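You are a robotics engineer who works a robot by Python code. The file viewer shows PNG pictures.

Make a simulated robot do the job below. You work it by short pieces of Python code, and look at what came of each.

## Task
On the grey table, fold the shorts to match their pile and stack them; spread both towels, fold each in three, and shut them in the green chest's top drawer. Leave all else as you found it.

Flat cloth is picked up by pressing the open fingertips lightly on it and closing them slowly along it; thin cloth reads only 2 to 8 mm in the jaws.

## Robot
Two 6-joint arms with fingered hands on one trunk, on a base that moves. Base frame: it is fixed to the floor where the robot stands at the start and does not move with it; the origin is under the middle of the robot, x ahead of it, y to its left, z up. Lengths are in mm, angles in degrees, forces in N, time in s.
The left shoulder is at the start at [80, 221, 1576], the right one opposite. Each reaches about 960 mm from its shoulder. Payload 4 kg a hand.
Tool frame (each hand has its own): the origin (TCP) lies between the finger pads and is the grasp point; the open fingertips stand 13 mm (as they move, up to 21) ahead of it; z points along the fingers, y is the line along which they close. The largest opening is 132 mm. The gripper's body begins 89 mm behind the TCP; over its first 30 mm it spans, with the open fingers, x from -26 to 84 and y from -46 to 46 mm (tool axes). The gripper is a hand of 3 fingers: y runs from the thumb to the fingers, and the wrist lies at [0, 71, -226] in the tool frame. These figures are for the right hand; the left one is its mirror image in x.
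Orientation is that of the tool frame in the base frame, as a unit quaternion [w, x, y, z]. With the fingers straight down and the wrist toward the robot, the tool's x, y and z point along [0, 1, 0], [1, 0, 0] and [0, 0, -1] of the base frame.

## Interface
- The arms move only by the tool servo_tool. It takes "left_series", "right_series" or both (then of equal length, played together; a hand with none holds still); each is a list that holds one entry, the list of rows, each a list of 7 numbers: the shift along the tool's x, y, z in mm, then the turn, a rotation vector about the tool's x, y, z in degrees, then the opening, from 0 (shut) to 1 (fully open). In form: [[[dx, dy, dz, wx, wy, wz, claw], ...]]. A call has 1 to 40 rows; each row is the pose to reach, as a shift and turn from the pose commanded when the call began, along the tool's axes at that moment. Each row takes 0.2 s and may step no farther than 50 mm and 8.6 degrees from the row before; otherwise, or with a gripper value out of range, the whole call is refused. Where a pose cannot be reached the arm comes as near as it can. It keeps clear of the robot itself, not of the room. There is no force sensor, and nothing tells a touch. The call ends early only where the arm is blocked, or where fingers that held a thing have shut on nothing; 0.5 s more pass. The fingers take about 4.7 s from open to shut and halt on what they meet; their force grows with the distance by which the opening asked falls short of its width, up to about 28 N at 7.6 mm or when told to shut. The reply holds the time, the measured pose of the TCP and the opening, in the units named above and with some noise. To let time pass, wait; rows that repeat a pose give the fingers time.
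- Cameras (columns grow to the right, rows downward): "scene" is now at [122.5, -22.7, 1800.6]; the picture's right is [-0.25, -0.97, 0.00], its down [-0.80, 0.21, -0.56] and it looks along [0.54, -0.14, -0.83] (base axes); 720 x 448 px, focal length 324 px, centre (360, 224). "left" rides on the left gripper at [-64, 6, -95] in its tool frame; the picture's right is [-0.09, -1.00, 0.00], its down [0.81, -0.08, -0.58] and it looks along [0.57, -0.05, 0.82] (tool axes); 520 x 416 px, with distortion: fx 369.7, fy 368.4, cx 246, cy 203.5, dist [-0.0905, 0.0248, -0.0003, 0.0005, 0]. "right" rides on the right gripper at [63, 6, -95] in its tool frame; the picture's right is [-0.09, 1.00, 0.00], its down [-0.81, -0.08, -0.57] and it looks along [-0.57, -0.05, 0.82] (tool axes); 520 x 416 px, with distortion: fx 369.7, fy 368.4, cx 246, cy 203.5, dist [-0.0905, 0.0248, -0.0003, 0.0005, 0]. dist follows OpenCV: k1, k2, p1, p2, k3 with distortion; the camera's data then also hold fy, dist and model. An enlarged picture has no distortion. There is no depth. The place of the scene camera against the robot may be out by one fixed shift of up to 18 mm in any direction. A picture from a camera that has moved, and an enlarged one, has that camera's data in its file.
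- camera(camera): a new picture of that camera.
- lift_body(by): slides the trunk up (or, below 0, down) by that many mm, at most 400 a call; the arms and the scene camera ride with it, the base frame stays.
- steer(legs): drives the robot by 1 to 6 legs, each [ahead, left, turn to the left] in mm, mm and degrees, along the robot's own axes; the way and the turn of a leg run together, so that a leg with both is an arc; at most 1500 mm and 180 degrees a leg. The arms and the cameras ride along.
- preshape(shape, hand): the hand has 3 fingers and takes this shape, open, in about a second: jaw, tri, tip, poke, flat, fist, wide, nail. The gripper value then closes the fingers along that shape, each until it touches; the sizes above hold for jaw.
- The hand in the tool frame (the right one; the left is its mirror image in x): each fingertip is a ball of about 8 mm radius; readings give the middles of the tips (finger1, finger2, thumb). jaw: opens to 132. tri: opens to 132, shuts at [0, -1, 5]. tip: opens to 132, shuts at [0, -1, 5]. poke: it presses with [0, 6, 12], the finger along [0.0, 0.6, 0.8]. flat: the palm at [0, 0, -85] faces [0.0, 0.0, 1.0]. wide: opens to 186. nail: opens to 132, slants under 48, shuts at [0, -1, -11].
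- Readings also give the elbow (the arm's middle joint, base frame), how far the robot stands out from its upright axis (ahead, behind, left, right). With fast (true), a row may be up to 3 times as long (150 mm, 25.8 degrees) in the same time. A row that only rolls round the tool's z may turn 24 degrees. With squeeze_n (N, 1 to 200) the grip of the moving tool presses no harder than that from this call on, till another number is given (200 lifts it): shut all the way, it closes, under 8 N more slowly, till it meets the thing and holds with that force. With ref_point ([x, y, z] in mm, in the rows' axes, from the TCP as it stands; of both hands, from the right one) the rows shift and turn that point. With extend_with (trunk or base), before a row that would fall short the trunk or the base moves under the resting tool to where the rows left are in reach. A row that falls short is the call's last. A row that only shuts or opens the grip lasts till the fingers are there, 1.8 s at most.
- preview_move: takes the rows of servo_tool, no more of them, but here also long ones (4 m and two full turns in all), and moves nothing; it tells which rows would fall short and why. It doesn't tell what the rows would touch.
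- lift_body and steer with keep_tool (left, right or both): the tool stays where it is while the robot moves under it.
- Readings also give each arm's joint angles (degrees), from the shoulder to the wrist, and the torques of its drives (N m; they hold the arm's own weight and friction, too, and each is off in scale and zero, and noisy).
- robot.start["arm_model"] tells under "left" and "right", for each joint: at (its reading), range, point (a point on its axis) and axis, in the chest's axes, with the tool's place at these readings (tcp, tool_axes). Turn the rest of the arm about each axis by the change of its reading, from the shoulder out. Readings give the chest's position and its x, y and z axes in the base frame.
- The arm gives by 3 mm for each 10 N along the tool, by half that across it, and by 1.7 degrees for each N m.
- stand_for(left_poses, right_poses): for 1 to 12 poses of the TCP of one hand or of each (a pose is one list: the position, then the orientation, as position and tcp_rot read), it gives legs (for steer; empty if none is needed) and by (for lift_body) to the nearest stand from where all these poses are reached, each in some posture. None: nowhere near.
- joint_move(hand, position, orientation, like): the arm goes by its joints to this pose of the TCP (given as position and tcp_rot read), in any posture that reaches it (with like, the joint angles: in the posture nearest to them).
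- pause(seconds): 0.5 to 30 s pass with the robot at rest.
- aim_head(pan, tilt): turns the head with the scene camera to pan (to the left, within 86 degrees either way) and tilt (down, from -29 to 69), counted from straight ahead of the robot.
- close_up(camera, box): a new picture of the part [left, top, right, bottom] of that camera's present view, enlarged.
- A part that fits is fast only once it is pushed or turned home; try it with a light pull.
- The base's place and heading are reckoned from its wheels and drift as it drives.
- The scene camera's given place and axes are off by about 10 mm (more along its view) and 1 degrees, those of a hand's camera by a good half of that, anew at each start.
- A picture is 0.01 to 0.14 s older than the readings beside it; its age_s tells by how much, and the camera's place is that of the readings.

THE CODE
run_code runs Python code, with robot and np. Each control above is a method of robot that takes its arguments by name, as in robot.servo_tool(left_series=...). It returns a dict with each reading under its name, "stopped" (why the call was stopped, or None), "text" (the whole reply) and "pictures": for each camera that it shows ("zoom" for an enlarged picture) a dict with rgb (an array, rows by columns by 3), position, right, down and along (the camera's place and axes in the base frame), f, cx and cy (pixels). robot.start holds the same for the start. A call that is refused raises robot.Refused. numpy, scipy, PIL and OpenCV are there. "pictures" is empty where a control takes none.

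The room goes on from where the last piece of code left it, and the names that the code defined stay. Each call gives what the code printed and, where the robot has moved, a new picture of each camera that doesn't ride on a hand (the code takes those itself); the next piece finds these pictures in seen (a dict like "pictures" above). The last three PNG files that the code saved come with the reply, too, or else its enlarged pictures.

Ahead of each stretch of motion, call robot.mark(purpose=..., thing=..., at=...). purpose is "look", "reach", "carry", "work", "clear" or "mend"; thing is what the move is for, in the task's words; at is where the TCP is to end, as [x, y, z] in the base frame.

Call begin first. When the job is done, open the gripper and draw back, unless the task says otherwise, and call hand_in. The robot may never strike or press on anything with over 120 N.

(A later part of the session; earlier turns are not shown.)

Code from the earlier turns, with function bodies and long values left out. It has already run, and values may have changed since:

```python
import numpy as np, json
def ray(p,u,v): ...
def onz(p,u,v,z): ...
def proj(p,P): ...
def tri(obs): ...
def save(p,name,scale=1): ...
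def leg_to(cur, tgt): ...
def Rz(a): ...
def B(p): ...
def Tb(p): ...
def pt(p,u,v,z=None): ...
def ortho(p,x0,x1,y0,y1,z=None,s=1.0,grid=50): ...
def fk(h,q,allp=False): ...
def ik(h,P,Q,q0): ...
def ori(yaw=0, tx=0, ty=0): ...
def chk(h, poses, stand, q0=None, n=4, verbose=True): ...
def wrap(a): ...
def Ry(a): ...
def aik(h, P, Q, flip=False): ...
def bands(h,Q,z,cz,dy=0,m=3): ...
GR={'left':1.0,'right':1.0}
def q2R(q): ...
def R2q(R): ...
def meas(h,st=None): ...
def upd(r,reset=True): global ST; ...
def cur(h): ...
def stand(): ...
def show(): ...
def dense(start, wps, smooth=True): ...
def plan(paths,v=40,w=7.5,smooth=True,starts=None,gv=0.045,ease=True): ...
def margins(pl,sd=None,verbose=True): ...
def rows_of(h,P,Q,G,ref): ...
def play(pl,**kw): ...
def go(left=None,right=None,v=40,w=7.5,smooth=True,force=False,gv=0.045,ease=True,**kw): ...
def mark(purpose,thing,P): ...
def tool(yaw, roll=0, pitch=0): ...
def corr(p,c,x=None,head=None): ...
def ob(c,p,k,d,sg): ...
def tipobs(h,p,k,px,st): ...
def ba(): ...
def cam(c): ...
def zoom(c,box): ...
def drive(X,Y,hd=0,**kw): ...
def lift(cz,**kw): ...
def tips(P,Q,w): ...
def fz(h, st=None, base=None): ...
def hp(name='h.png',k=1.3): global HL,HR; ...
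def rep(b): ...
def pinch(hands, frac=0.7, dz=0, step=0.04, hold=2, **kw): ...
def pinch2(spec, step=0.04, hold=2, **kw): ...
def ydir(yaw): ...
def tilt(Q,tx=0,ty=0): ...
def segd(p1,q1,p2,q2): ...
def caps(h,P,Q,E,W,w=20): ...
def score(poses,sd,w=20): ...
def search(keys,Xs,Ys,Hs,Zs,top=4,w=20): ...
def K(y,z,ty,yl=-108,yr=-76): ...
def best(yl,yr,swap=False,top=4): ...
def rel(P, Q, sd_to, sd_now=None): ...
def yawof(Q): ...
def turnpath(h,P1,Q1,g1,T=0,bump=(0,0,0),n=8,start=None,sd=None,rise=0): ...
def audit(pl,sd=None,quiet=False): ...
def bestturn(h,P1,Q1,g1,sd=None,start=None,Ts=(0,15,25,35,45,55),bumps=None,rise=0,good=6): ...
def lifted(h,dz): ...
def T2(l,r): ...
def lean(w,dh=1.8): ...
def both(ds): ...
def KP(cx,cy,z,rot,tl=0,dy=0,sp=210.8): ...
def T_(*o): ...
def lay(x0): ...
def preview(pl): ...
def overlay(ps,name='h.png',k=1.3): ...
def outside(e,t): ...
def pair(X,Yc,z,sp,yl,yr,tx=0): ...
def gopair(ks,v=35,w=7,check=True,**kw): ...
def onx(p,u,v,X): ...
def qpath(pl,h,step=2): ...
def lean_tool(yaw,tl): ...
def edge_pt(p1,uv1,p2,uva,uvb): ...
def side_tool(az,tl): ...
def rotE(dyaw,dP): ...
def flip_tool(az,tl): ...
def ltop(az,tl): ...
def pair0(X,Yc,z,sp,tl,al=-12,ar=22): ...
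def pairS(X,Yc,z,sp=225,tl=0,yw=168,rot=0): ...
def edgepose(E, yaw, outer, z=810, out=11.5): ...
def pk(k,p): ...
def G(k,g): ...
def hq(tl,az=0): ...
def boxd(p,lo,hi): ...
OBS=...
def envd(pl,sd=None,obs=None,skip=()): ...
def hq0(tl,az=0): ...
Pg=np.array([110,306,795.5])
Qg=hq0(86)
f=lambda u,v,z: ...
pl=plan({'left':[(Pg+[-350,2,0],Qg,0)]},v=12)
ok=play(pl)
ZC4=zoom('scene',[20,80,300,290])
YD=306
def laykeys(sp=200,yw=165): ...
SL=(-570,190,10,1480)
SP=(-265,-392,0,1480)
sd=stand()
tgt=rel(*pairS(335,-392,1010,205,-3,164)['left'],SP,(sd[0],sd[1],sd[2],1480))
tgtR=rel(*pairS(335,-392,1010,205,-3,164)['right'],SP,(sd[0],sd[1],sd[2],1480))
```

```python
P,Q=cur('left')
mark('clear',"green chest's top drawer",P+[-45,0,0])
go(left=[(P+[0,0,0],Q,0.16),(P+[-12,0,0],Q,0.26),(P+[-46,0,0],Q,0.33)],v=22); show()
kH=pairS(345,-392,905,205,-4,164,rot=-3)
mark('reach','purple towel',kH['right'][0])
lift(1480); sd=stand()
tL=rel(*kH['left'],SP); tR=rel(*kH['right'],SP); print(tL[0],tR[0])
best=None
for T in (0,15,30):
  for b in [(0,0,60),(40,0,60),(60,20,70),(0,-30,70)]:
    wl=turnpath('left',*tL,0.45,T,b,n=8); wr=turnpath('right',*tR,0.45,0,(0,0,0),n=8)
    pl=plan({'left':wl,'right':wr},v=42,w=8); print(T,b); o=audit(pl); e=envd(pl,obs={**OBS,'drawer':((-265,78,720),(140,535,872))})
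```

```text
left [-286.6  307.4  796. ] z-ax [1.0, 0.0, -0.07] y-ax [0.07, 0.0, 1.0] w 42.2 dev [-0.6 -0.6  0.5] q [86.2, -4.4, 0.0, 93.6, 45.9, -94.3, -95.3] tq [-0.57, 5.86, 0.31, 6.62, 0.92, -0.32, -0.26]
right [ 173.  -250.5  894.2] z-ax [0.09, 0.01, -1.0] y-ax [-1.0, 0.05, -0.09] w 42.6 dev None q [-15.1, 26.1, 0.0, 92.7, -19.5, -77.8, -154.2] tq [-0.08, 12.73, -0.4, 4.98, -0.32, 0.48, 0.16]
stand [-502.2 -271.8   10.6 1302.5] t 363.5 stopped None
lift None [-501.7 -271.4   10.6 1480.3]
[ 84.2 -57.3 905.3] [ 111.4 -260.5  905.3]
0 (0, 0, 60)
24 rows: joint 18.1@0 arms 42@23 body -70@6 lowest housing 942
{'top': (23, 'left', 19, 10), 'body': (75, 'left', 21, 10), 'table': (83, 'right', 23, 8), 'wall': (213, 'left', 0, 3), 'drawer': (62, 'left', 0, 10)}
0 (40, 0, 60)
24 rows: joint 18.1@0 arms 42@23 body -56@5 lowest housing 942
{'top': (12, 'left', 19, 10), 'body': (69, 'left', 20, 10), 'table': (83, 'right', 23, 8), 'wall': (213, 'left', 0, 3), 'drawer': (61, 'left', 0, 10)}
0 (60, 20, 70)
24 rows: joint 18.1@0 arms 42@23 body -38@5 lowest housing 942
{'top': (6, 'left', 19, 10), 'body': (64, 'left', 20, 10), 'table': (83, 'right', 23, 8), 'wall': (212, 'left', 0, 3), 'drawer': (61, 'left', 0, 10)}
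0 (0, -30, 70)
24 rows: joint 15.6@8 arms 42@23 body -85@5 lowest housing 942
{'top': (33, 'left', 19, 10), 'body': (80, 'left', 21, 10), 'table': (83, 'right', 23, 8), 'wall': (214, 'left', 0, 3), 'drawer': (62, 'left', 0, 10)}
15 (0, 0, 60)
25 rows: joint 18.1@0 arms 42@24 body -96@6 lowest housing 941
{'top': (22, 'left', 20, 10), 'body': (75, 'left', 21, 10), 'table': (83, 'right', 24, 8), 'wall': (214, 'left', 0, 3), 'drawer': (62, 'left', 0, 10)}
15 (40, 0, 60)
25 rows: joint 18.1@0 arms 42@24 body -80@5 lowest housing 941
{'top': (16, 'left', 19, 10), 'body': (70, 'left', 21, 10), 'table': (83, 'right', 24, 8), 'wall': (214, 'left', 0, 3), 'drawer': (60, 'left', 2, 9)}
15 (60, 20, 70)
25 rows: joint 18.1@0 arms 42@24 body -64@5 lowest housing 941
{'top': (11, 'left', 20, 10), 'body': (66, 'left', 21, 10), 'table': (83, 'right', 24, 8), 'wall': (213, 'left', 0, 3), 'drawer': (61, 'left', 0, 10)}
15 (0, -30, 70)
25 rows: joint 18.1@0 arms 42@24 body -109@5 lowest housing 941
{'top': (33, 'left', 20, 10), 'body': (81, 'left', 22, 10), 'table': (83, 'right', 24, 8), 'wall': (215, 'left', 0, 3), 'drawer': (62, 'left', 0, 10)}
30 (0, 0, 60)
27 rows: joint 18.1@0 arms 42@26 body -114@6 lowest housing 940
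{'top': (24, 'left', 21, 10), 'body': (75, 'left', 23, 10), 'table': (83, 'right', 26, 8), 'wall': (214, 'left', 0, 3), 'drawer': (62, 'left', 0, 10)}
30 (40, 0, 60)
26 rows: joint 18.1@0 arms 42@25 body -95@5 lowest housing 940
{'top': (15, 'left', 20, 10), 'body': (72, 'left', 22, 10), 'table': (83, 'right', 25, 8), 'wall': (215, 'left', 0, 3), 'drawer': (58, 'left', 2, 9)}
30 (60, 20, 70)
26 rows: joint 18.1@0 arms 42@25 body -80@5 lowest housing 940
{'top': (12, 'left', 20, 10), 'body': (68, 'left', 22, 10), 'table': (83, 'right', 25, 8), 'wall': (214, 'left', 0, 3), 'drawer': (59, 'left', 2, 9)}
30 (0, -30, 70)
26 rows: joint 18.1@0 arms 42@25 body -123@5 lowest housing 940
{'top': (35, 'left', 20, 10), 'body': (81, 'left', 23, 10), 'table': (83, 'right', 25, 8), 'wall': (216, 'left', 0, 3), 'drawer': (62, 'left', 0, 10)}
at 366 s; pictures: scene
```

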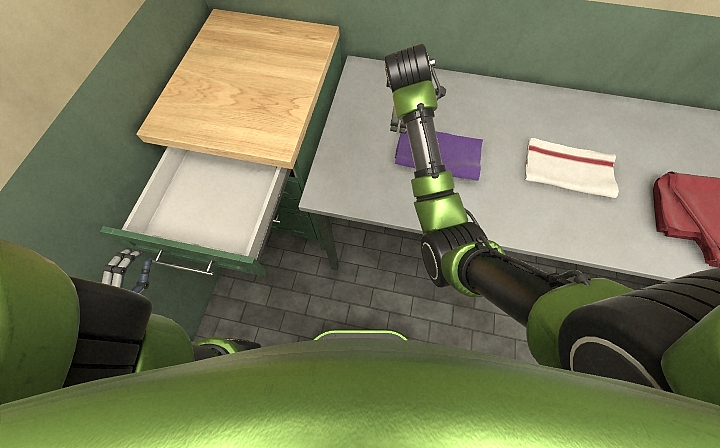

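```python
OBS['drawer']=((-265,78,720),(140,535,872))
wl=turnpath('left',*tL,0.45,0,(0,0,0),n=8); wr=turnpath('right',*tR,0.45,0,(0,0,0),n=8)
Ps=[(-205,315,985),(-130,300,995),(-70,260,1000),(-20,200,1000),(15,130,992),(42,60,975),(65,-5,945),tL[0]]
wl=[(np.array(p,float),w_[1],w_[2]) for p,w_ in zip(Ps,wl)]
pl=plan({'left':wl,'right':wr},v=42,w=8); o=audit(pl); e=envd(pl)
if o[:,0].min()>5 and o[:,2].min()>5 and min(v[0] for v in e.values())>15:
    mark('reach','purple towel',kH['left'][0])
    if play(pl):
        drive(SP[0]-4,SP[1],SP[2]); show(); hp()
        save(np.hstack([ortho(HL,170,430,-580,-210,z=818,s=1.9),ortho(HR,170,430,-580,-210,z=818,s=1.9)]),'o.png')
```

```text
24 rows: joint 18.1@0 arms 42@23 body 23@3 lowest housing 941
{'top': (10, 'left', 19, 10), 'body': (67, 'left', 20, 10), 'table': (83, 'right', 23, 8), 'wall': (205, 'left', 0, 3), 'drawer': (57, 'left', 1, 9)}
at 366 s; pictures: none, as the robot has not moved
```

```python
Ps=[(-205,315,985),(-130,300,995),(-70,260,1000),(-25,195,1002),(3,120,998),(24,45,985),(50,-22,955),tL[0]]
wl=[(np.array(p,float),w_[1],w_[2]) for p,w_ in zip(Ps,wl)]
pl=plan({'left':wl,'right':wr},v=42,w=8); o=audit(pl); e=envd(pl)
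if o[:,0].min()>5 and o[:,2].min()>5 and min(v[0] for v in e.values())>15:
    mark('reach','purple towel',kH['left'][0])
    if play(pl):
        drive(SP[0]-4,SP[1],SP[2]); show(); hp()
        save(np.hstack([ortho(HL,170,430,-580,-210,z=818,s=1.9),ortho(HR,170,430,-580,-210,z=818,s=1.9)]),'o.png')
```

```text
24 rows: joint 18.1@0 arms 42@23 body 23@3 lowest housing 941
{'top': (31, 'left', 19, 10), 'body': (85, 'left', 21, 10), 'table': (83, 'right', 23, 8), 'wall': (205, 'left', 0, 3), 'drawer': (57, 'left', 1, 9)}
drive [ 222. -140.  -11.] None [-266.2 -391.4   -0.1 1480.3] [-266.1 -392.1    0. ]
left [ 347.5 -286.9  907.2] z-ax [-0.07, 0.0, -1.0] y-ax [-0.97, -0.23, 0.07] w 58.1 dev None q [-15.6, 18.6, 0.0, 78.0, -19.0, -65.2, -148.7] tq [-0.53, 12.08, 0.33, 7.38, 0.09, 0.23, -0.23]
right [ 337.9 -492.2  907.5] z-ax [-0.07, 0.01, -1.0] y-ax [-0.94, 0.32, 0.07] w 58.1 dev None q [-16.5, 17.6, 0.0, 79.4, -22.3, -68.1, -141.9] tq [0.33, 11.29, -0.73, 5.8, -0.27, 0.34, 0.19]
stand [-266.2 -391.4   -0.1 1480.3] t 375.2 stopped None
at 375 s; pictures: scene, h.png, o.png
```

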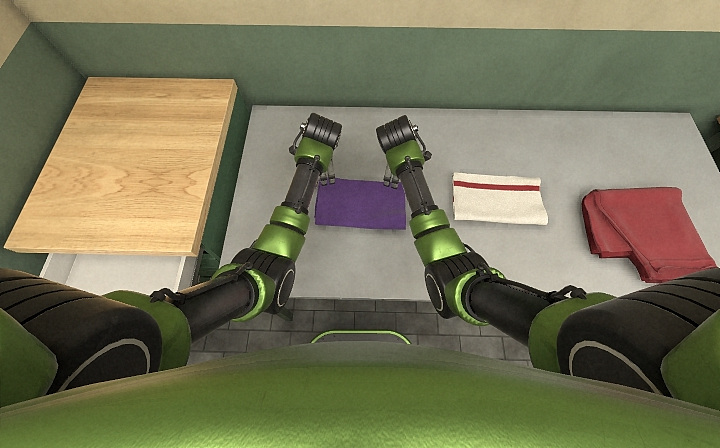

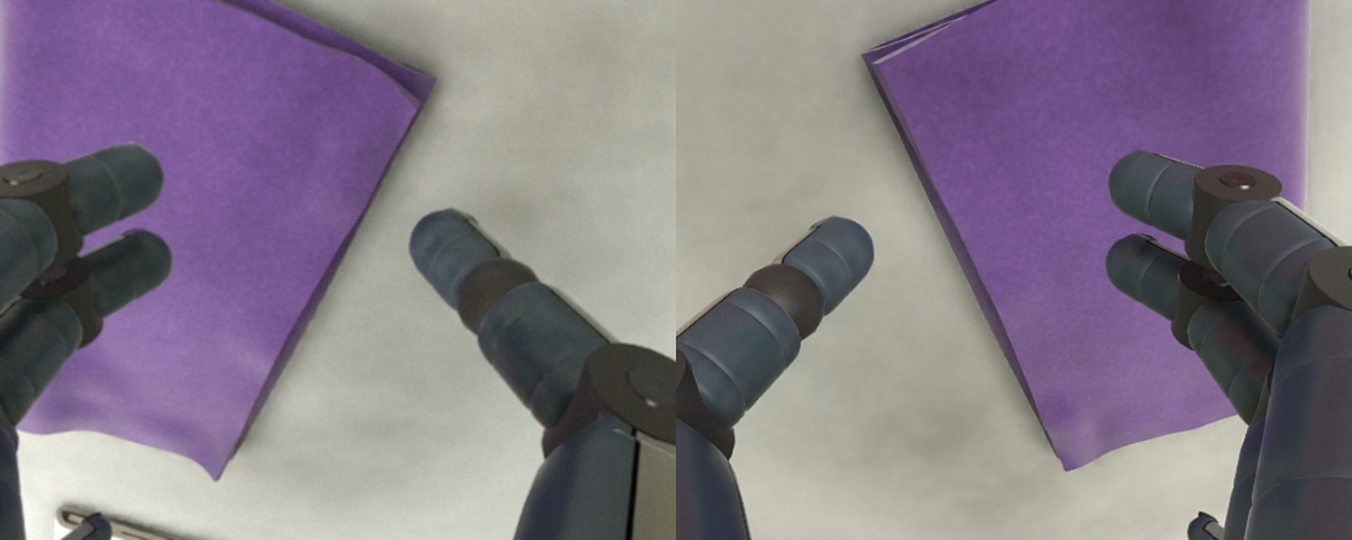

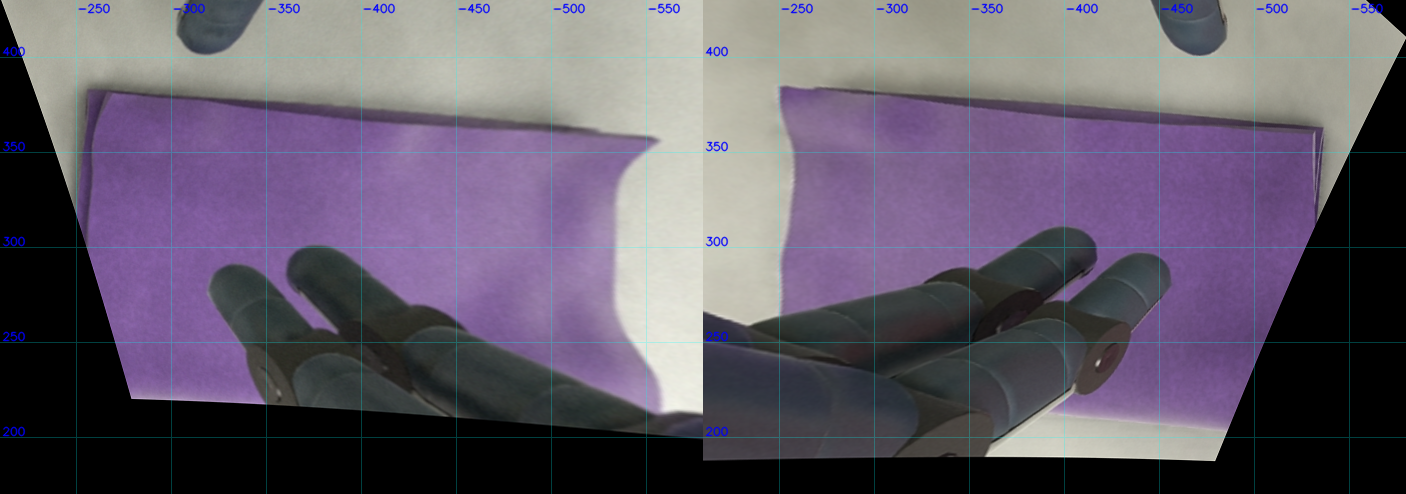

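```python
cL=T_((HL,436/1.3,79/1.3),(HR,(1066-676)/1.3,470/1.3)); print(cL)
cl_=pt(HL,436/1.3,79/1.3,810); cr_=pt(HR,(863-676)/1.3,55/1.3,810); print(cl_,cr_)
def packpose(cl_,cr_,inset=34,yw=165,z=816,pitch=11,w=58):
    u=(cr_-cl_)[:2]; u=u/np.linalg.norm(u); rot=np.degrees(np.arctan2(u[1],u[0]))+90; out={}
    for h,E,yaw in (('left',cl_[:2]+u*inset,-yw+rot),('right',cr_[:2]-u*inset,yw+rot)):
        n=Rz(rot)@[1,0,0]; th=np.array([*E,0])+n*12
        P=th+ydir(yaw)*((w/2+8.8)*np.cos(np.radians(pitch))-4*np.sin(np.radians(pitch))); P[2]=z
        out[h]=(P,tool(yaw,0,pitch)); out[h+'yaw']=yaw
    out['rot']=rot; return out
def packpinch(k,thing):
    hi={h:(k[h][0]+[0,0,30],k[h][1]) for h in('left','right')}; hi['g']=0.44
    lo={h:k[h] for h in('left','right')}; lo['g']=0.44
    mark('reach',thing,k['right'][0]); gopair([hi,lo],v=[26,11]); show()
    pl={}
    for h in('left','right'):
        P,Q=cur(h); n=11; g=GR[h]*(1-np.r_[np.arange(1,n+1)/n,1,1]); s=np.clip(np.arange(1,n+3)/6,0,1); yaw=k[h+'yaw']
        pl[h]=(P+s[:,None]*(ydir(yaw)*10+[0,0,1.5]),np.array([tool(yaw,0,11+6*x) for x in s]),g)
    audit(pl); mark('work',thing,pl['right'][0][-1]); play(pl); show()
kp=packpose(cl_,cr_); print(kp['left'][0],kp['right'][0],kp['rot'])
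packpinch(kp,'purple towel'); hp(); Z1=zoom('scene',[280,130,440,260]); save(Z1,'z1.png',1.3)
```

```text
(array([ 382.9, -255.7,  819.5]), [0.2, 0.2])
[ 384.9 -257.2  810. ] [ 364.6 -535.3  810. ]
[ 358.7 -298.8  816. ] [ 344.7 -490.3  816. ] -4.173593175586618
7 rows: joint 22.9@2 arms 44@0 body 83@0 lowest housing 872
left [ 360.7 -299.1  820.4] z-ax [-0.17, -0.04, -0.98] y-ax [-0.97, -0.19, 0.18] w 56.6 dev [ 2.  -0.3  4.4] q [-14.5, 28.6, 0.0, 48.5, -15.9, -50.6, -147.4] tq [-1.77, 9.37, 0.33, 3.67, 0.52, 0.04, -0.03]
right [ 347.3 -491.   820.7] z-ax [-0.17, 0.06, -0.98] y-ax [-0.93, 0.32, 0.18] w 56.6 dev [ 2.6 -0.7  4.7] q [-14.4, 25.5, 0.0, 53.4, -19.9, -55.2, -138.2] tq [-0.32, 7.95, -0.56, 2.3, 0.38, 0.09, 0.27]
stand [-268.1 -391.9   -0.1 1480.6] t 377.1 stopped None
13 rows: joint 21.9@5 arms 56@0 body 119@0 lowest housing 871
left [ 349.7 -301.7  818.3] z-ax [-0.29, -0.06, -0.96] y-ax [-0.94, -0.18, 0.29] w 18.6 dev [ 0.8 -1.   0.8] q [-13.9, 32.2, 0.0, 42.4, -11.6, -54.1, -150.3] tq [0.67, 13.18, 0.23, 5.67, -0.28, 0.03, -0.48]
right [ 336.1 -485.9  818.5] z-ax [-0.28, 0.1, -0.96] y-ax [-0.9, 0.32, 0.29] w 18.6 dev [0.8 1.1 1. ] q [-13.5, 28.1, 0.0, 49.4, -14.4, -58.5, -141.3] tq [0.69, 11.43, -0.36, 3.98, -0.61, 0.39, -0.03]
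stand [-265.9 -391.9   -0.1 1480.3] t 380.5 stopped None
at 381 s; pictures: scene, h.png, z1.png
```

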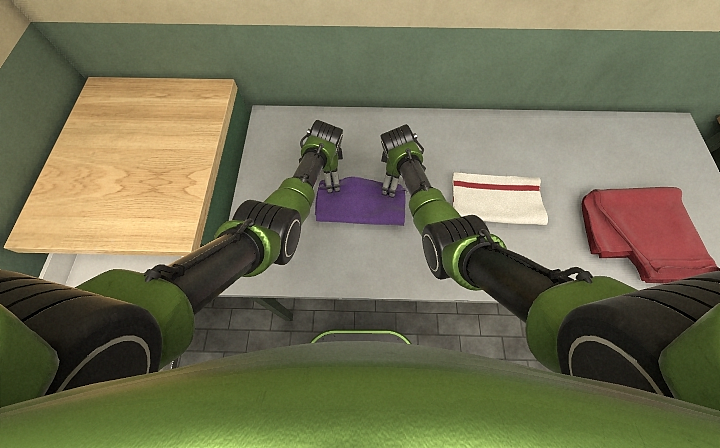

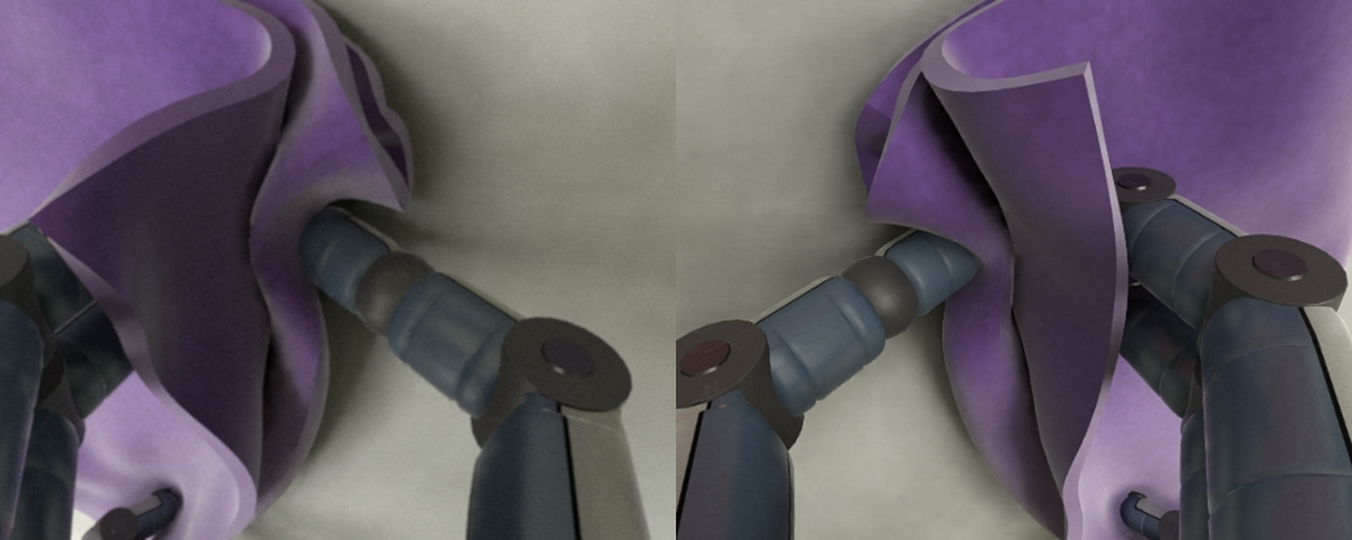

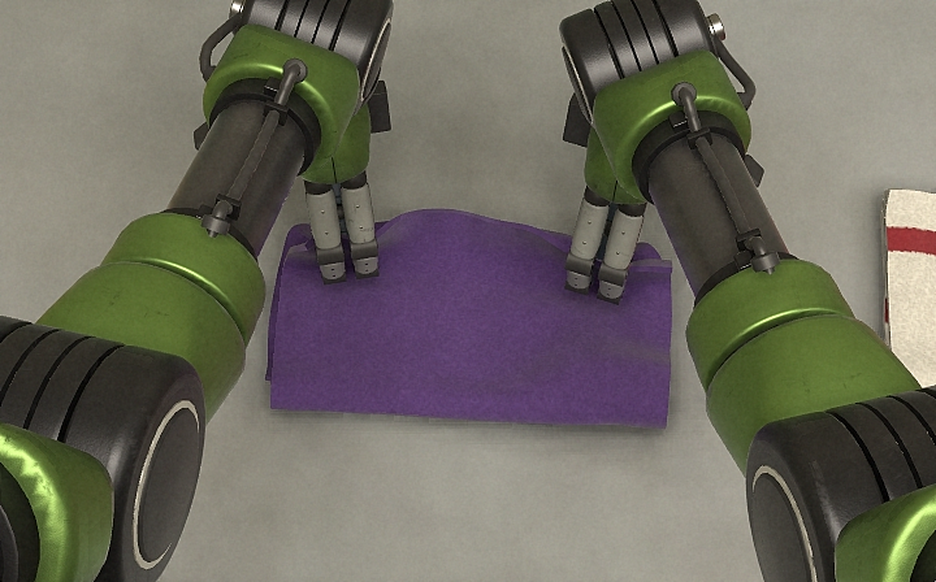

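```python
def hold(X,Yc,z,pitch,rot=0,sp=188,g=0,tl=0): return G(pk(pairS(X,Yc,z,sp,tl,165,rot),pitch),g)
ks=[hold(325,-393,868,17,-4),hold(270,-392,935,12,-3),hold(220,-392,990,8,-1),hold(200,-392,1048,6,0)]
mark('carry','purple towel',ks[-1]['right'][0])
gopair(ks,v=[22,28,30,28]); show(); hp(); Z1=zoom('scene',[260,130,460,300]); save(Z1,'z1.png',1.3)
```

```text
12 rows: joint 18.2@11 arms 40@11 body 35@10 lowest housing 878
left [ 199.7 -298.9 1047.4] z-ax [-0.1, -0.03, -0.99] y-ax [-0.96, -0.25, 0.11] w 16.0 dev [-0.3 -0.9 -0.6] q [-22.3, 5.0, 0.0, 120.9, -19.7, -97.3, -150.5] tq [1.23, 7.56, 0.28, 6.78, -0.71, -0.13, -0.76]
right [ 199.6 -485.6 1047.8] z-ax [-0.11, 0.03, -0.99] y-ax [-0.96, 0.26, 0.11] w 17.1 dev [-0.4  0.4 -0.2] q [-22.0, 5.0, 0.0, 121.1, -20.0, -97.6, -150.3] tq [0.79, 7.35, -0.27, 4.5, -0.76, 0.15, -0.18]
stand [-266.3 -392.    -0.1 1480.3] t 383.5 stopped None
at 385 s; pictures: scene, h.png, z1.png
```

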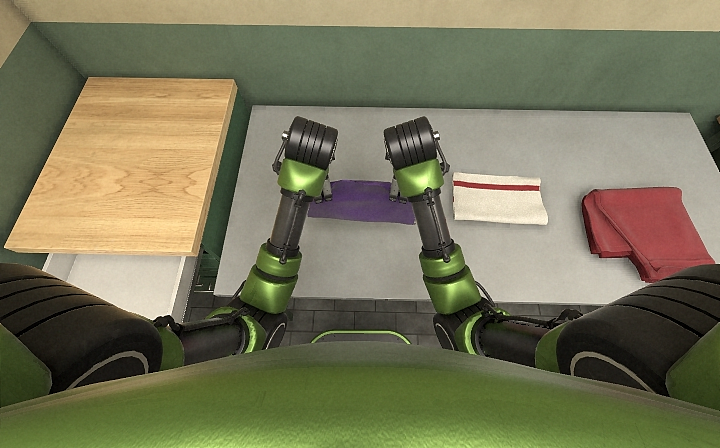

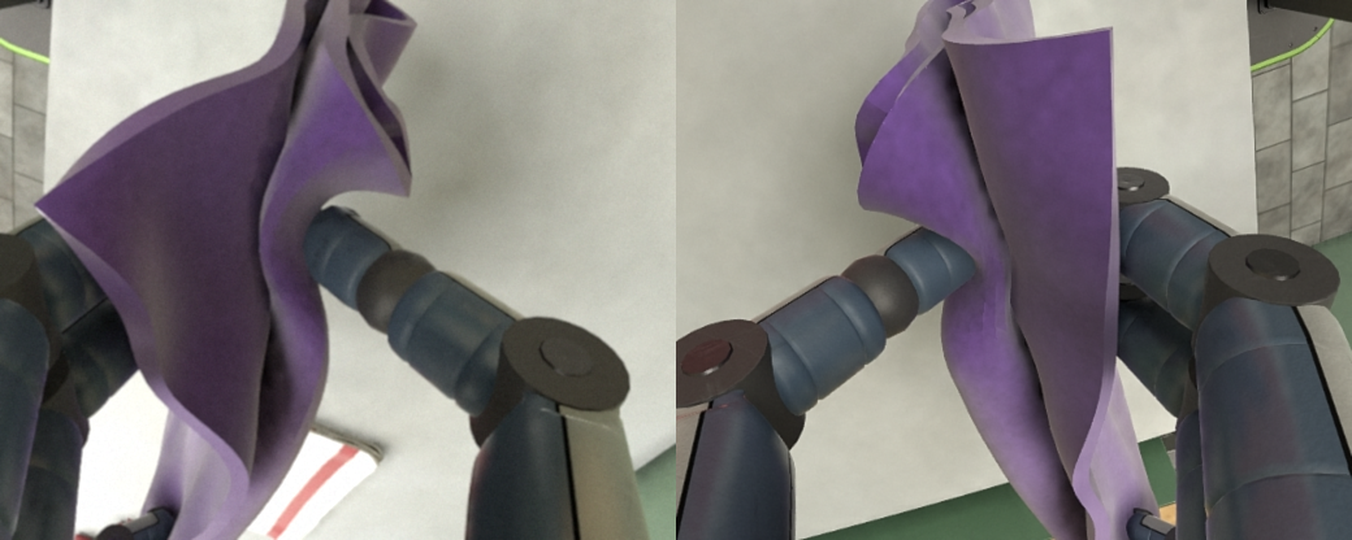

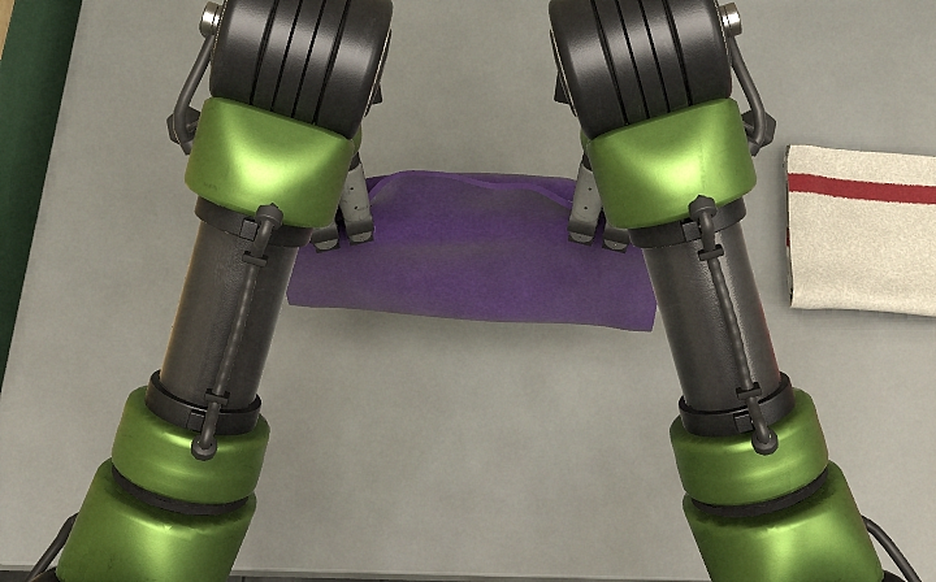

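```python
print([pt(Z1,470/1.3,321/1.3,z).round(0).tolist() for z in (905,920,935)])
k=rel(*cur('right'),stand(),SL)
mark('carry','purple towel',k[0])
drive(SL[0]-3,SL[1],SL[2]); show(); hp(); Z1=zoom('scene',[230,130,500,330]); save(Z1,'z1.png',2); S_D=cam('scene')
```

```text
[[179.0, -392.0, 905.0], [172.0, -392.0, 920.0], [166.0, -392.0, 935.0]]
drive [-256.  607.   10.] None [-574.7  197.4   10.2 1480.3] [-577.7  195.1    0. ]
left [-131.2  367.7 1047.9] z-ax [-0.1, -0.05, -0.99] y-ax [-0.9, -0.42, 0.11] w 16.0 dev None q [-22.3, 5.1, 0.0, 121.0, -19.7, -97.3, -150.5] tq [1.35, 7.75, 0.31, 6.36, -0.57, 0.03, -0.61]
right [ -99.6  183.8 1048.1] z-ax [-0.11, 0.01, -0.99] y-ax [-0.99, 0.1, 0.11] w 16.3 dev None q [-22.0, 5.0, 0.0, 121.1, -20.0, -97.6, -150.2] tq [1.38, 6.77, -0.1, 4.9, -0.7, 0.3, -0.17]
stand [-574.7  197.4   10.2 1480.3] t 389.0 stopped None
at 389 s; pictures: scene, h.png, z1.png
```

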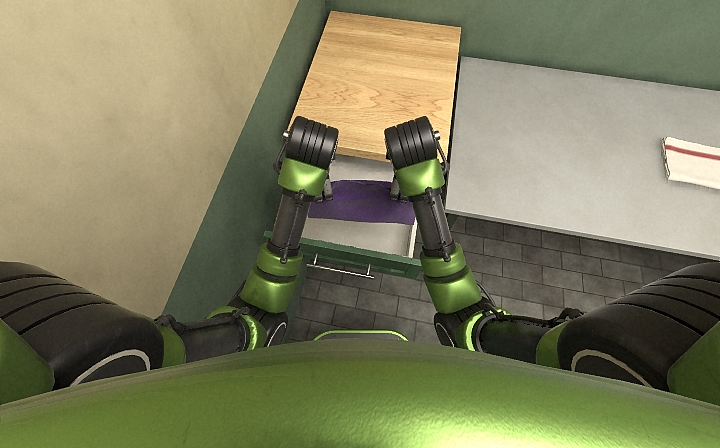

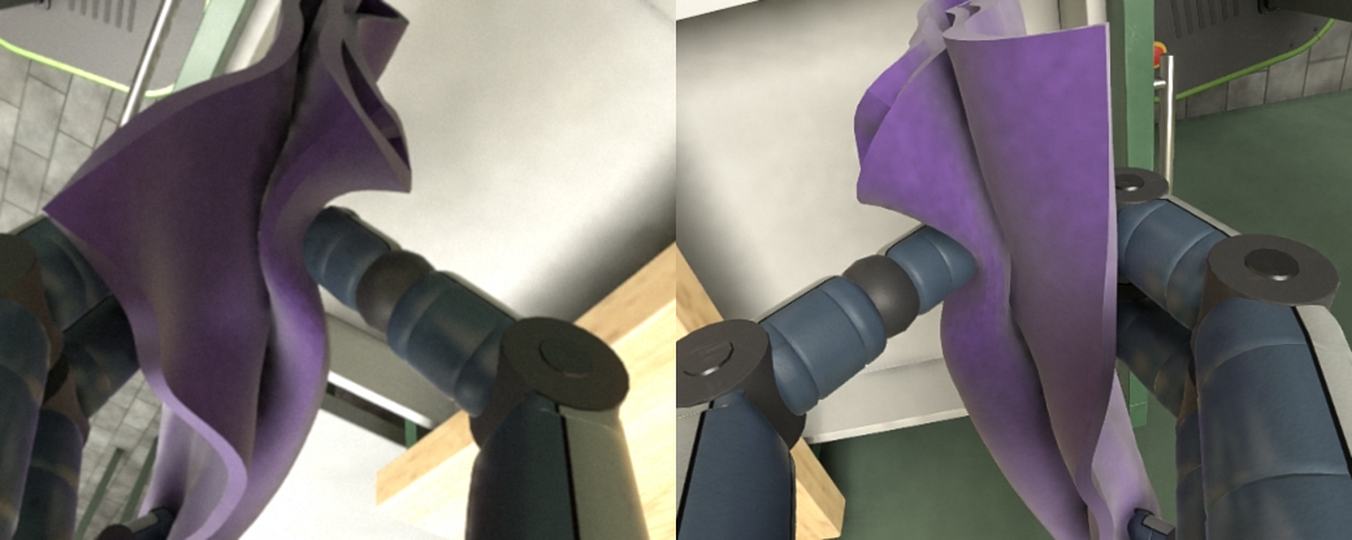

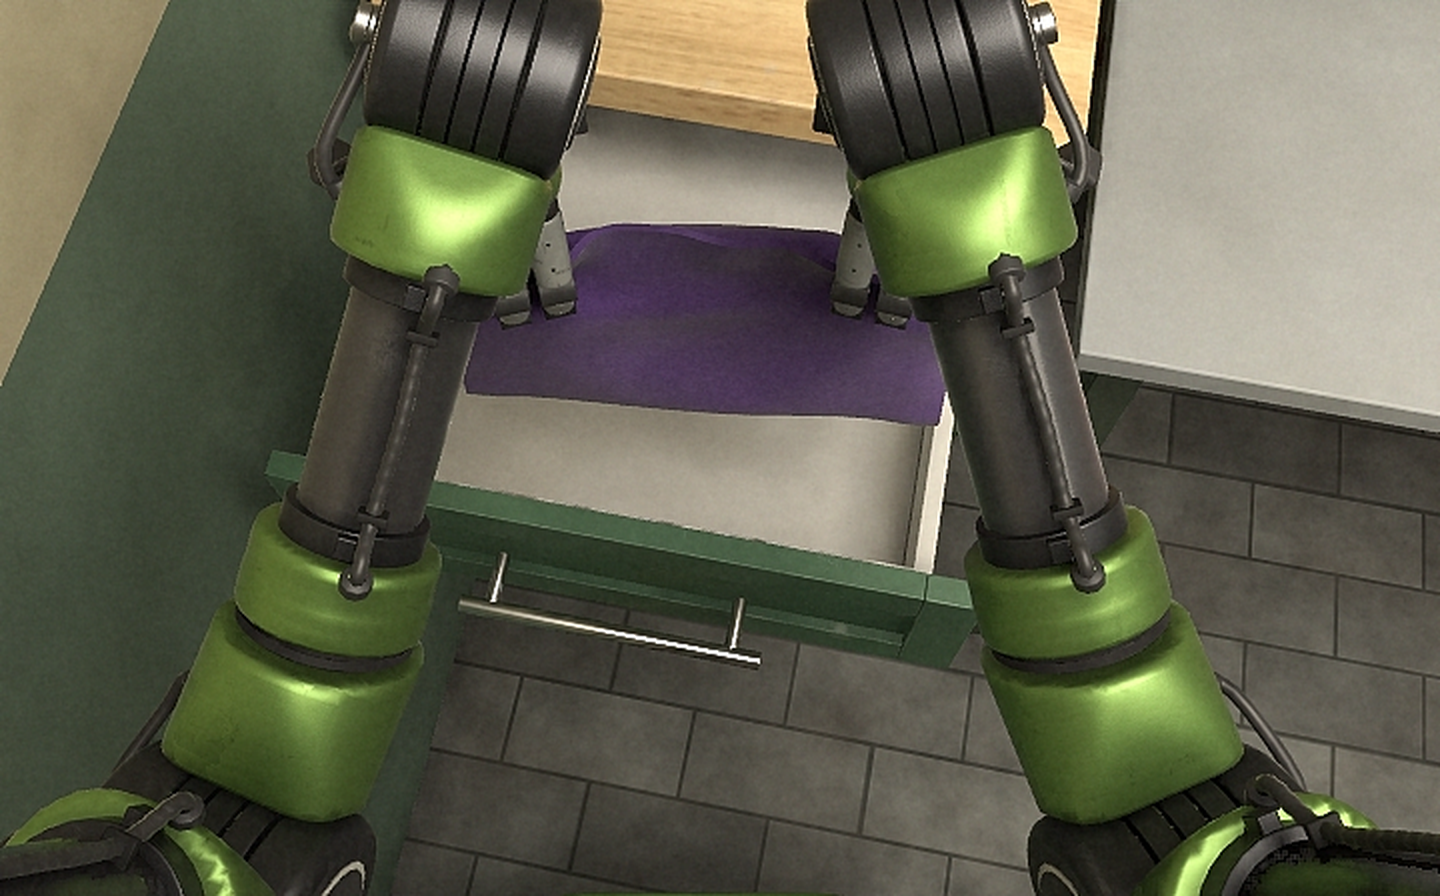

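```python
f=lambda u,v,z:pt(Z1,u/2,v/2,z).round(0).tolist()
print('front top',[f(*uv,869) for uv in [(266,474),(272,451),(923,600),(927,575)]])
print('handle',f(459,604,797),f(761,660,797))
for z in (850,838,825): print(z,'R inner',f(917,572,z),f(937,430,z),'outer',f(932,574,z))
for z in (770,760,750,740): print(z,'R floor',f(905,566,z),f(920,428,z))
print('top lower edge',f(590,105,873),f(835,146,873),'table corner',f(1080,355,801))
print('handle tri',T_((Z1,459/2,604/2),(ZC4,447/2,677/2)),T_((Z1,761/2,660/2),(ZC4,777/2,743/2)))
print('front TL',T_((Z1,266/2,474/2),(ZC4,188/2,519/2)))
g=lambda u,v,z:pt(HR,(u-676)/1.3,v/1.3,z).round(0).tolist()
for z in (850,838,825): print('HR left wall top',z,g(815,428,z),g(950,405,z),'outer',g(812,443,z),g(955,419,z))
for z in (770,760,750,740): print('HR left floor',z,g(820,378,z),g(940,360,z))
print('HR front',g(1131,422,869),g(1147,420,869),g(1124,5,869),g(1151,5,869),'handle',g(1168,58,797))
print('HR top corner',g(845,492,911),g(845,520,873))
ZR=zoom('right',[60,230,260,390]); save(ZR,'z.png',1.5)
```

```text
front top [[-204.0, 539.0, 869.0], [-188.0, 539.0, 869.0], [-214.0, 121.0, 869.0], [-198.0, 120.0, 869.0]]
handle [-246.0, 414.0, 797.0] [-249.0, 212.0, 797.0]
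850 R inner [-190.0, 124.0, 850.0] [-92.0, 122.0, 850.0] outer [-190.0, 115.0, 850.0]
838 R inner [-186.0, 123.0, 838.0] [-86.0, 121.0, 838.0] outer [-186.0, 114.0, 838.0]
825 R inner [-182.0, 122.0, 825.0] [-80.0, 120.0, 825.0] outer [-181.0, 112.0, 825.0]
770 R floor [-160.0, 125.0, 770.0] [-55.0, 127.0, 770.0]
760 R floor [-156.0, 124.0, 760.0] [-51.0, 126.0, 760.0]
750 R floor [-153.0, 123.0, 750.0] [-46.0, 125.0, 750.0]
740 R floor [-150.0, 122.0, 740.0] [-42.0, 124.0, 740.0]
top lower edge [105.0, 393.0, 873.0] [101.0, 218.0, 873.0] table corner [6.0, 24.0, 801.0]
handle tri (array([-250. ,  412.6,  802.1]), [2.3, 2.3]) (array([-251.7,  211.9,  798.9]), [2.1, 2.1])
front TL (array([-206. ,  537.9,  869.8]), [2.0, 2.0])
HR left wall top 850 [105.0, 464.0, 850.0] [-24.0, 470.0, 850.0] outer [117.0, 485.0, 850.0] [-24.0, 492.0, 850.0]
HR left wall top 838 [114.0, 478.0, 838.0] [-21.0, 485.0, 838.0] outer [126.0, 500.0, 838.0] [-20.0, 507.0, 838.0]
HR left wall top 825 [123.0, 493.0, 825.0] [-18.0, 500.0, 825.0] outer [136.0, 516.0, 825.0] [-17.0, 523.0, 825.0]
HR left floor 770 [121.0, 478.0, 770.0] [-11.0, 489.0, 770.0]
HR left floor 760 [127.0, 488.0, 760.0] [-9.0, 499.0, 760.0]
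HR left floor 750 [133.0, 497.0, 750.0] [-6.0, 509.0, 750.0]
HR left floor 740 [139.0, 507.0, 740.0] [-4.0, 519.0, 740.0]
HR front [-188.0, 530.0, 869.0] [-204.0, 533.0, 869.0] [-195.0, 165.0, 869.0] [-210.0, 168.0, 869.0] handle [-250.0, 218.0, 797.0]
HR top corner [74.0, 482.0, 911.0] [124.0, 593.0, 873.0]
at 389 s; pictures: z.png
```

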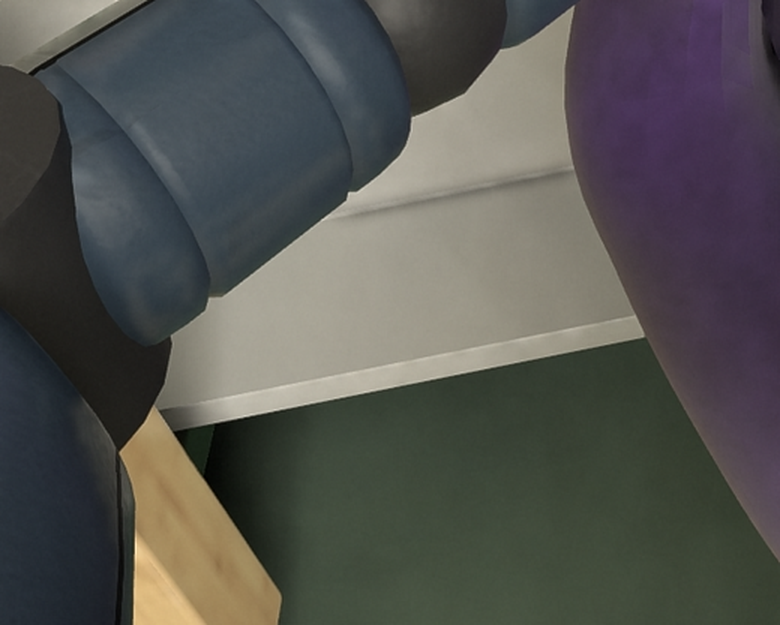

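```python
OD={'top':((98,45,870),(700,560,915)),'wallL':((-195,494,750),(140,512,842)),'wallR':((-195,108,750),(140,126,842)),'front':((-214,78,720),(-178,540,872)),'handle':((-258,205,788),(-210,418,806)),'wall':OBS['wall']}
ks=[hold(-116,305,995,7,2),hold(-122,310,920,9,-1),hold(-108,310,885,11,-1.3),hold(-72,310,842,13,-1.3),hold(-36,310,806,14,-1.3),hold(-8,310,786,14,-1.3)]
pl=plan({h:[(*k_[h],0) for k_ in ks] for h in('left','right')},v=[28,28,24,24,22,16]); o=audit(pl); e=envd(pl,obs=OD)
if o[:,0].min()>2 and o[:,1].min()>5 and o[:,2].min()>0 and min(v[0] for v in e.values())>8:
    mark('carry','purple towel',ks[-1]['right'][0])
    play(pl); show(); hp(); Z1=zoom('scene',[240,150,460,310]); save(Z1,'z1.png',2)
```

```text
15 rows: joint 11.0@6 arms 39@0 body 26@4 lowest housing 841
{'top': (26, 'left', 14, 4), 'wallL': (26, 'left', 14, 6), 'wallR': (26, 'right', 14, 6), 'front': (40, 'right', 6, 8), 'handle': (100, 'right', 7, 8), 'wall': (82, 'left', 14, 6)}
left [ -6.  402.6 786.1] z-ax [-0.24, -0.06, -0.97] y-ax [-0.94, -0.23, 0.24] w 15.6 dev [-0.1 -1.4  0.1] q [-13.1, 26.2, 0.0, 46.7, -9.9, -48.2, -157.9] tq [0.0, 12.66, 0.31, 6.33, -0.29, 0.17, -0.49]
right [-10.4 216.3 786.4] z-ax [-0.23, 0.07, -0.97] y-ax [-0.93, 0.27, 0.24] w 15.6 dev [-0.3  0.2  0.4] q [-17.7, 20.5, 0.0, 55.7, -20.9, -58.4, -128.0] tq [0.73, 10.41, -0.93, 4.48, -0.56, 0.02, 0.08]
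stand [-573.5  196.9   10.2 1480.3] t 392.7 stopped None
at 393 s; pictures: scene, h.png, z1.png
```

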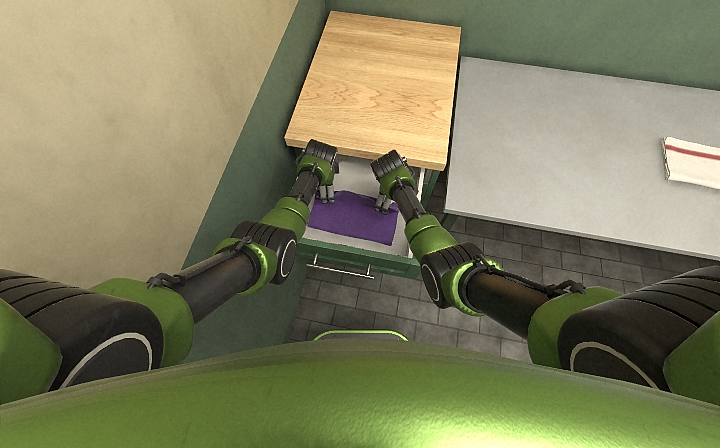

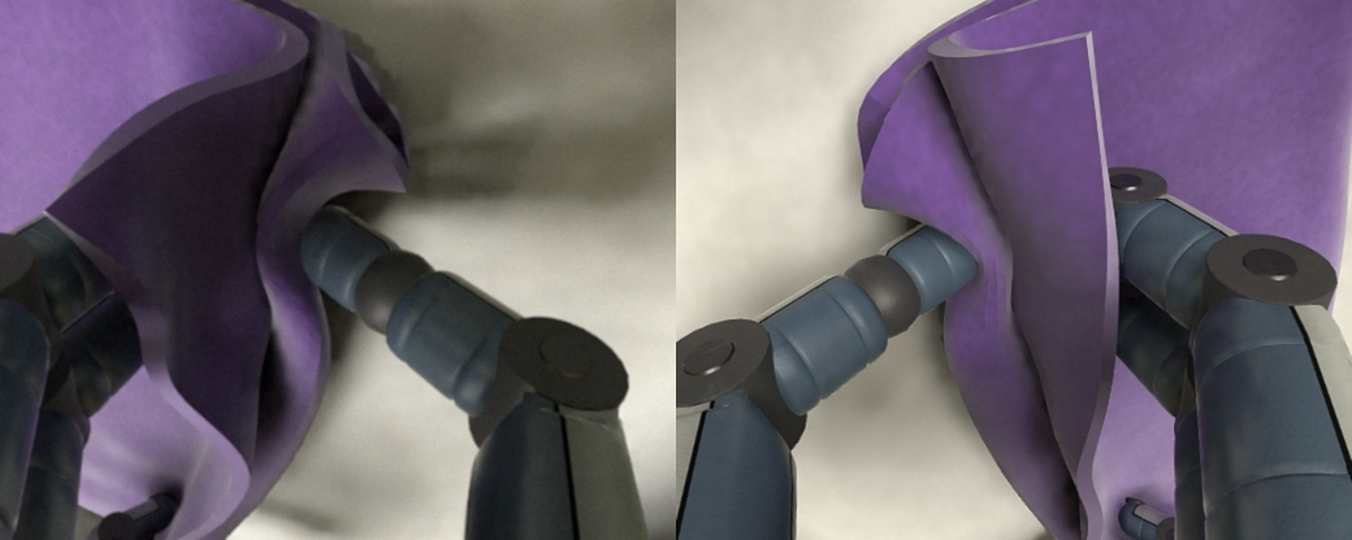

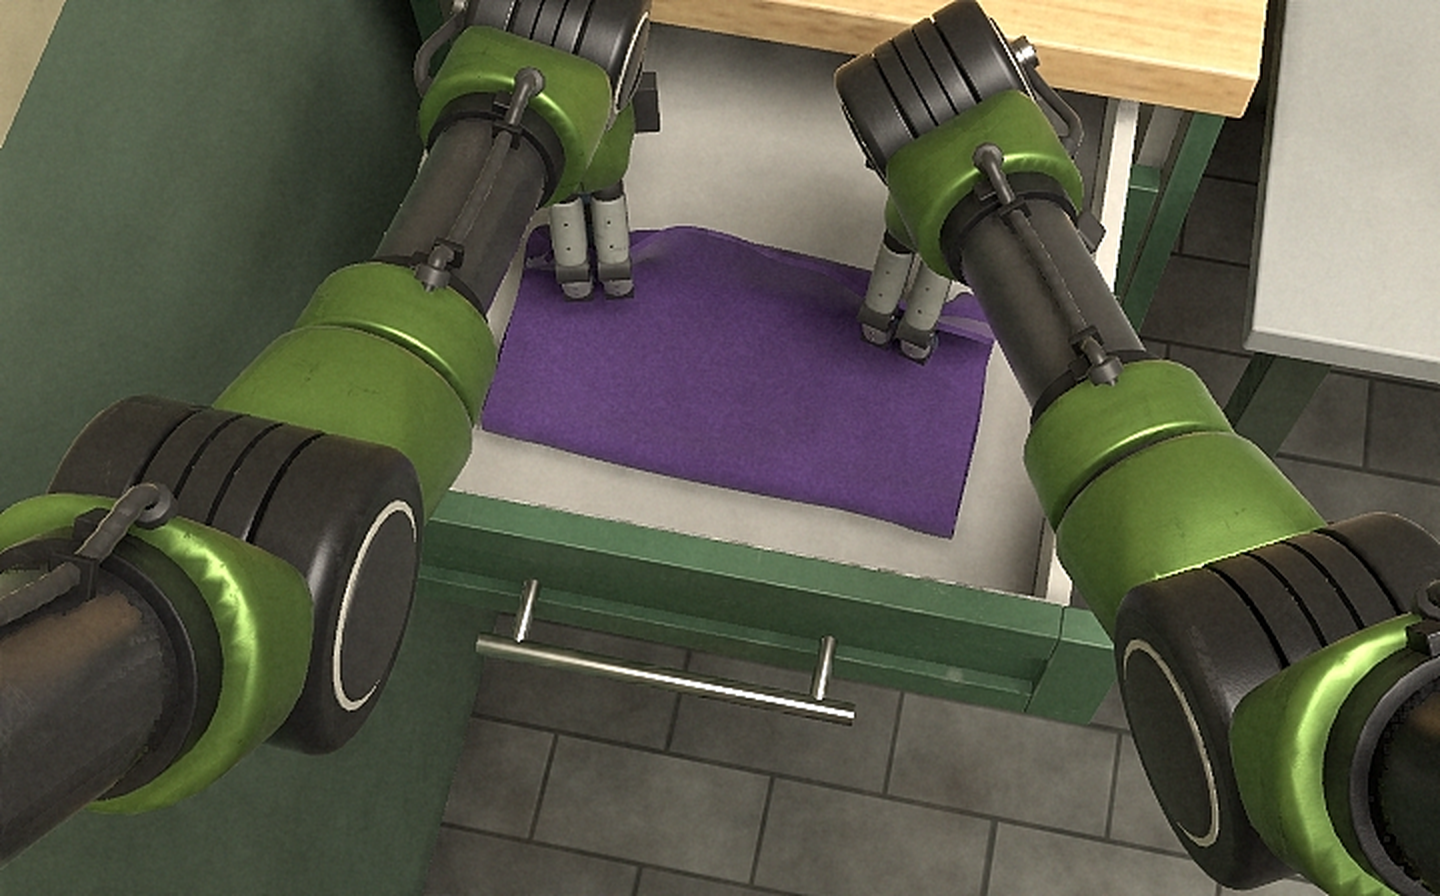

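```python
SPW=(-245,-832,-4,1480)
kH=pairS(362,-875,962,200,-3,165,rot=-5); kH=pairS(362,-836,962,200,-3,165,rot=-5)
kT={h:rel(*kH[h],SPW) for h in('left','right')}; kT['g']=0.44; print(kT['left'][0],kT['right'][0])
ks=[hold(-3,310,790,10,-1.3,g=0.2),hold(12,310,799,0,-1.3,g=0.25),hold(50,310,801,-10,-1.3,g=0.26),hold(42,310,850,-9,0,g=0.3),hold(20,322,915,-3,5,sp=194,g=0.38),kT]
pl=plan({h:[(*k_[h],k_['g']) for k_ in ks] for h in('left','right')},v=[20,20,22,28,32,32],gv=0.06); o=audit(pl); e=envd(pl,obs=OD)
if o[:,0].min()>2 and o[:,1].min()>5 and o[:,2].min()>0 and min(v[0] for v in e.values())>8:
    mark('clear','purple towel',ks[-1]['right'][0])
    play(pl); show(); hp(); Z1=zoom('scene',[240,150,460,310]); save(Z1,'z1.png',2)
```

```text
[ -0.2 440.9 962.3] [ 31.9 243.5 962.3]
14 rows: joint 14.1@0 arms 8@7 body 57@10 lowest housing 841
{'top': (-4, 'left', 7, 9), 'wallL': (27, 'left', 0, 6), 'wallR': (27, 'right', 0, 6), 'front': (116, 'right', 4, 7), 'handle': (151, 'right', 3, 7), 'wall': (55, 'left', 13, 6)}
at 393 s; pictures: none, as the robot has not moved
```

```python
ks=[hold(-3,310,790,10,-1.3,g=0.2),hold(12,310,799,0,-1.3,sp=192,g=0.24),hold(44,310,801,0,-1.3,sp=196,g=0.24,tl=10),hold(24,310,845,0,0,sp=198,g=0.25,tl=8),hold(2,322,915,0,5,sp=200,g=0.32,tl=2),kT]
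pl=plan({h:[(*k_[h],k_['g']) for k_ in ks] for h in('left','right')},v=[20,20,22,28,32,32],gv=0.06); o=audit(pl); e=envd(pl,obs=OD)
if o[:,0].min()>2 and o[:,1].min()>5 and o[:,2].min()>0 and min(v[0] for v in e.values())>8:
    mark('clear','purple towel',ks[-1]['right'][0])
    play(pl); show(); hp(); Z1=zoom('scene',[240,150,460,310]); save(Z1,'z1.png',2)
```

```text
14 rows: joint 14.1@0 arms 33@5 body 49@9 lowest housing 841
{'top': (8, 'left', 6, 9), 'wallL': (27, 'left', 0, 6), 'wallR': (27, 'right', 0, 6), 'front': (112, 'right', 6, 3), 'handle': (151, 'right', 3, 7), 'wall': (55, 'left', 13, 6)}
at 393 s; pictures: none, as the robot has not moved
```

```python
ks[2]=hold(41,310,801,0,-1.3,sp=196,g=0.23,tl=11); ks[3]=hold(20,310,845,0,0,sp=198,g=0.24,tl=8)
pl=plan({h:[(*k_[h],k_['g']) for k_ in ks] for h in('left','right')},v=[20,20,22,28,32,32],gv=0.06); o=audit(pl); e=envd(pl,obs=OD)
if o[:,0].min()>2 and o[:,1].min()>5 and o[:,2].min()>0 and min(v[0] for v in e.values())>8:
    mark('clear','purple towel',ks[-1]['right'][0])
    play(pl); show(); hp(); Z1=zoom('scene',[240,150,460,310]); save(Z1,'z1.png',2)
```

```text
14 rows: joint 14.1@0 arms 33@5 body 48@8 lowest housing 841
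{'top': (11, 'left', 6, 9), 'wallL': (27, 'left', 0, 6), 'wallR': (27, 'right', 0, 6), 'front': (107, 'right', 6, 3), 'handle': (151, 'right', 3, 7), 'wall': (55, 'left', 13, 6)}
left [  0.5 440.2 962.5] z-ax [-0.05, -0.01, -1.0] y-ax [-0.91, -0.41, 0.05] w 56.6 dev [ 0.7 -0.6  0.2] q [-11.6, 16.4, 0.0, 90.2, -16.4, -73.1, -154.5] tq [-0.78, 10.94, 0.23, 7.33, 0.08, 0.2, -0.26]
right [ 32.6 242.7 961. ] z-ax [-0.05, -0.01, -1.0] y-ax [-0.99, 0.1, 0.05] w 57.0 dev [ 0.7 -0.7 -1.3] q [-21.1, 19.8, 0.0, 85.0, -22.7, -75.1, -143.4] tq [-0.46, 11.15, -0.02, 4.86, -0.29, 0.4, 0.19]
stand [-573.1  197.    10.2 1480.3] t 396.9 stopped None
at 397 s; pictures: scene, h.png, z1.png
```

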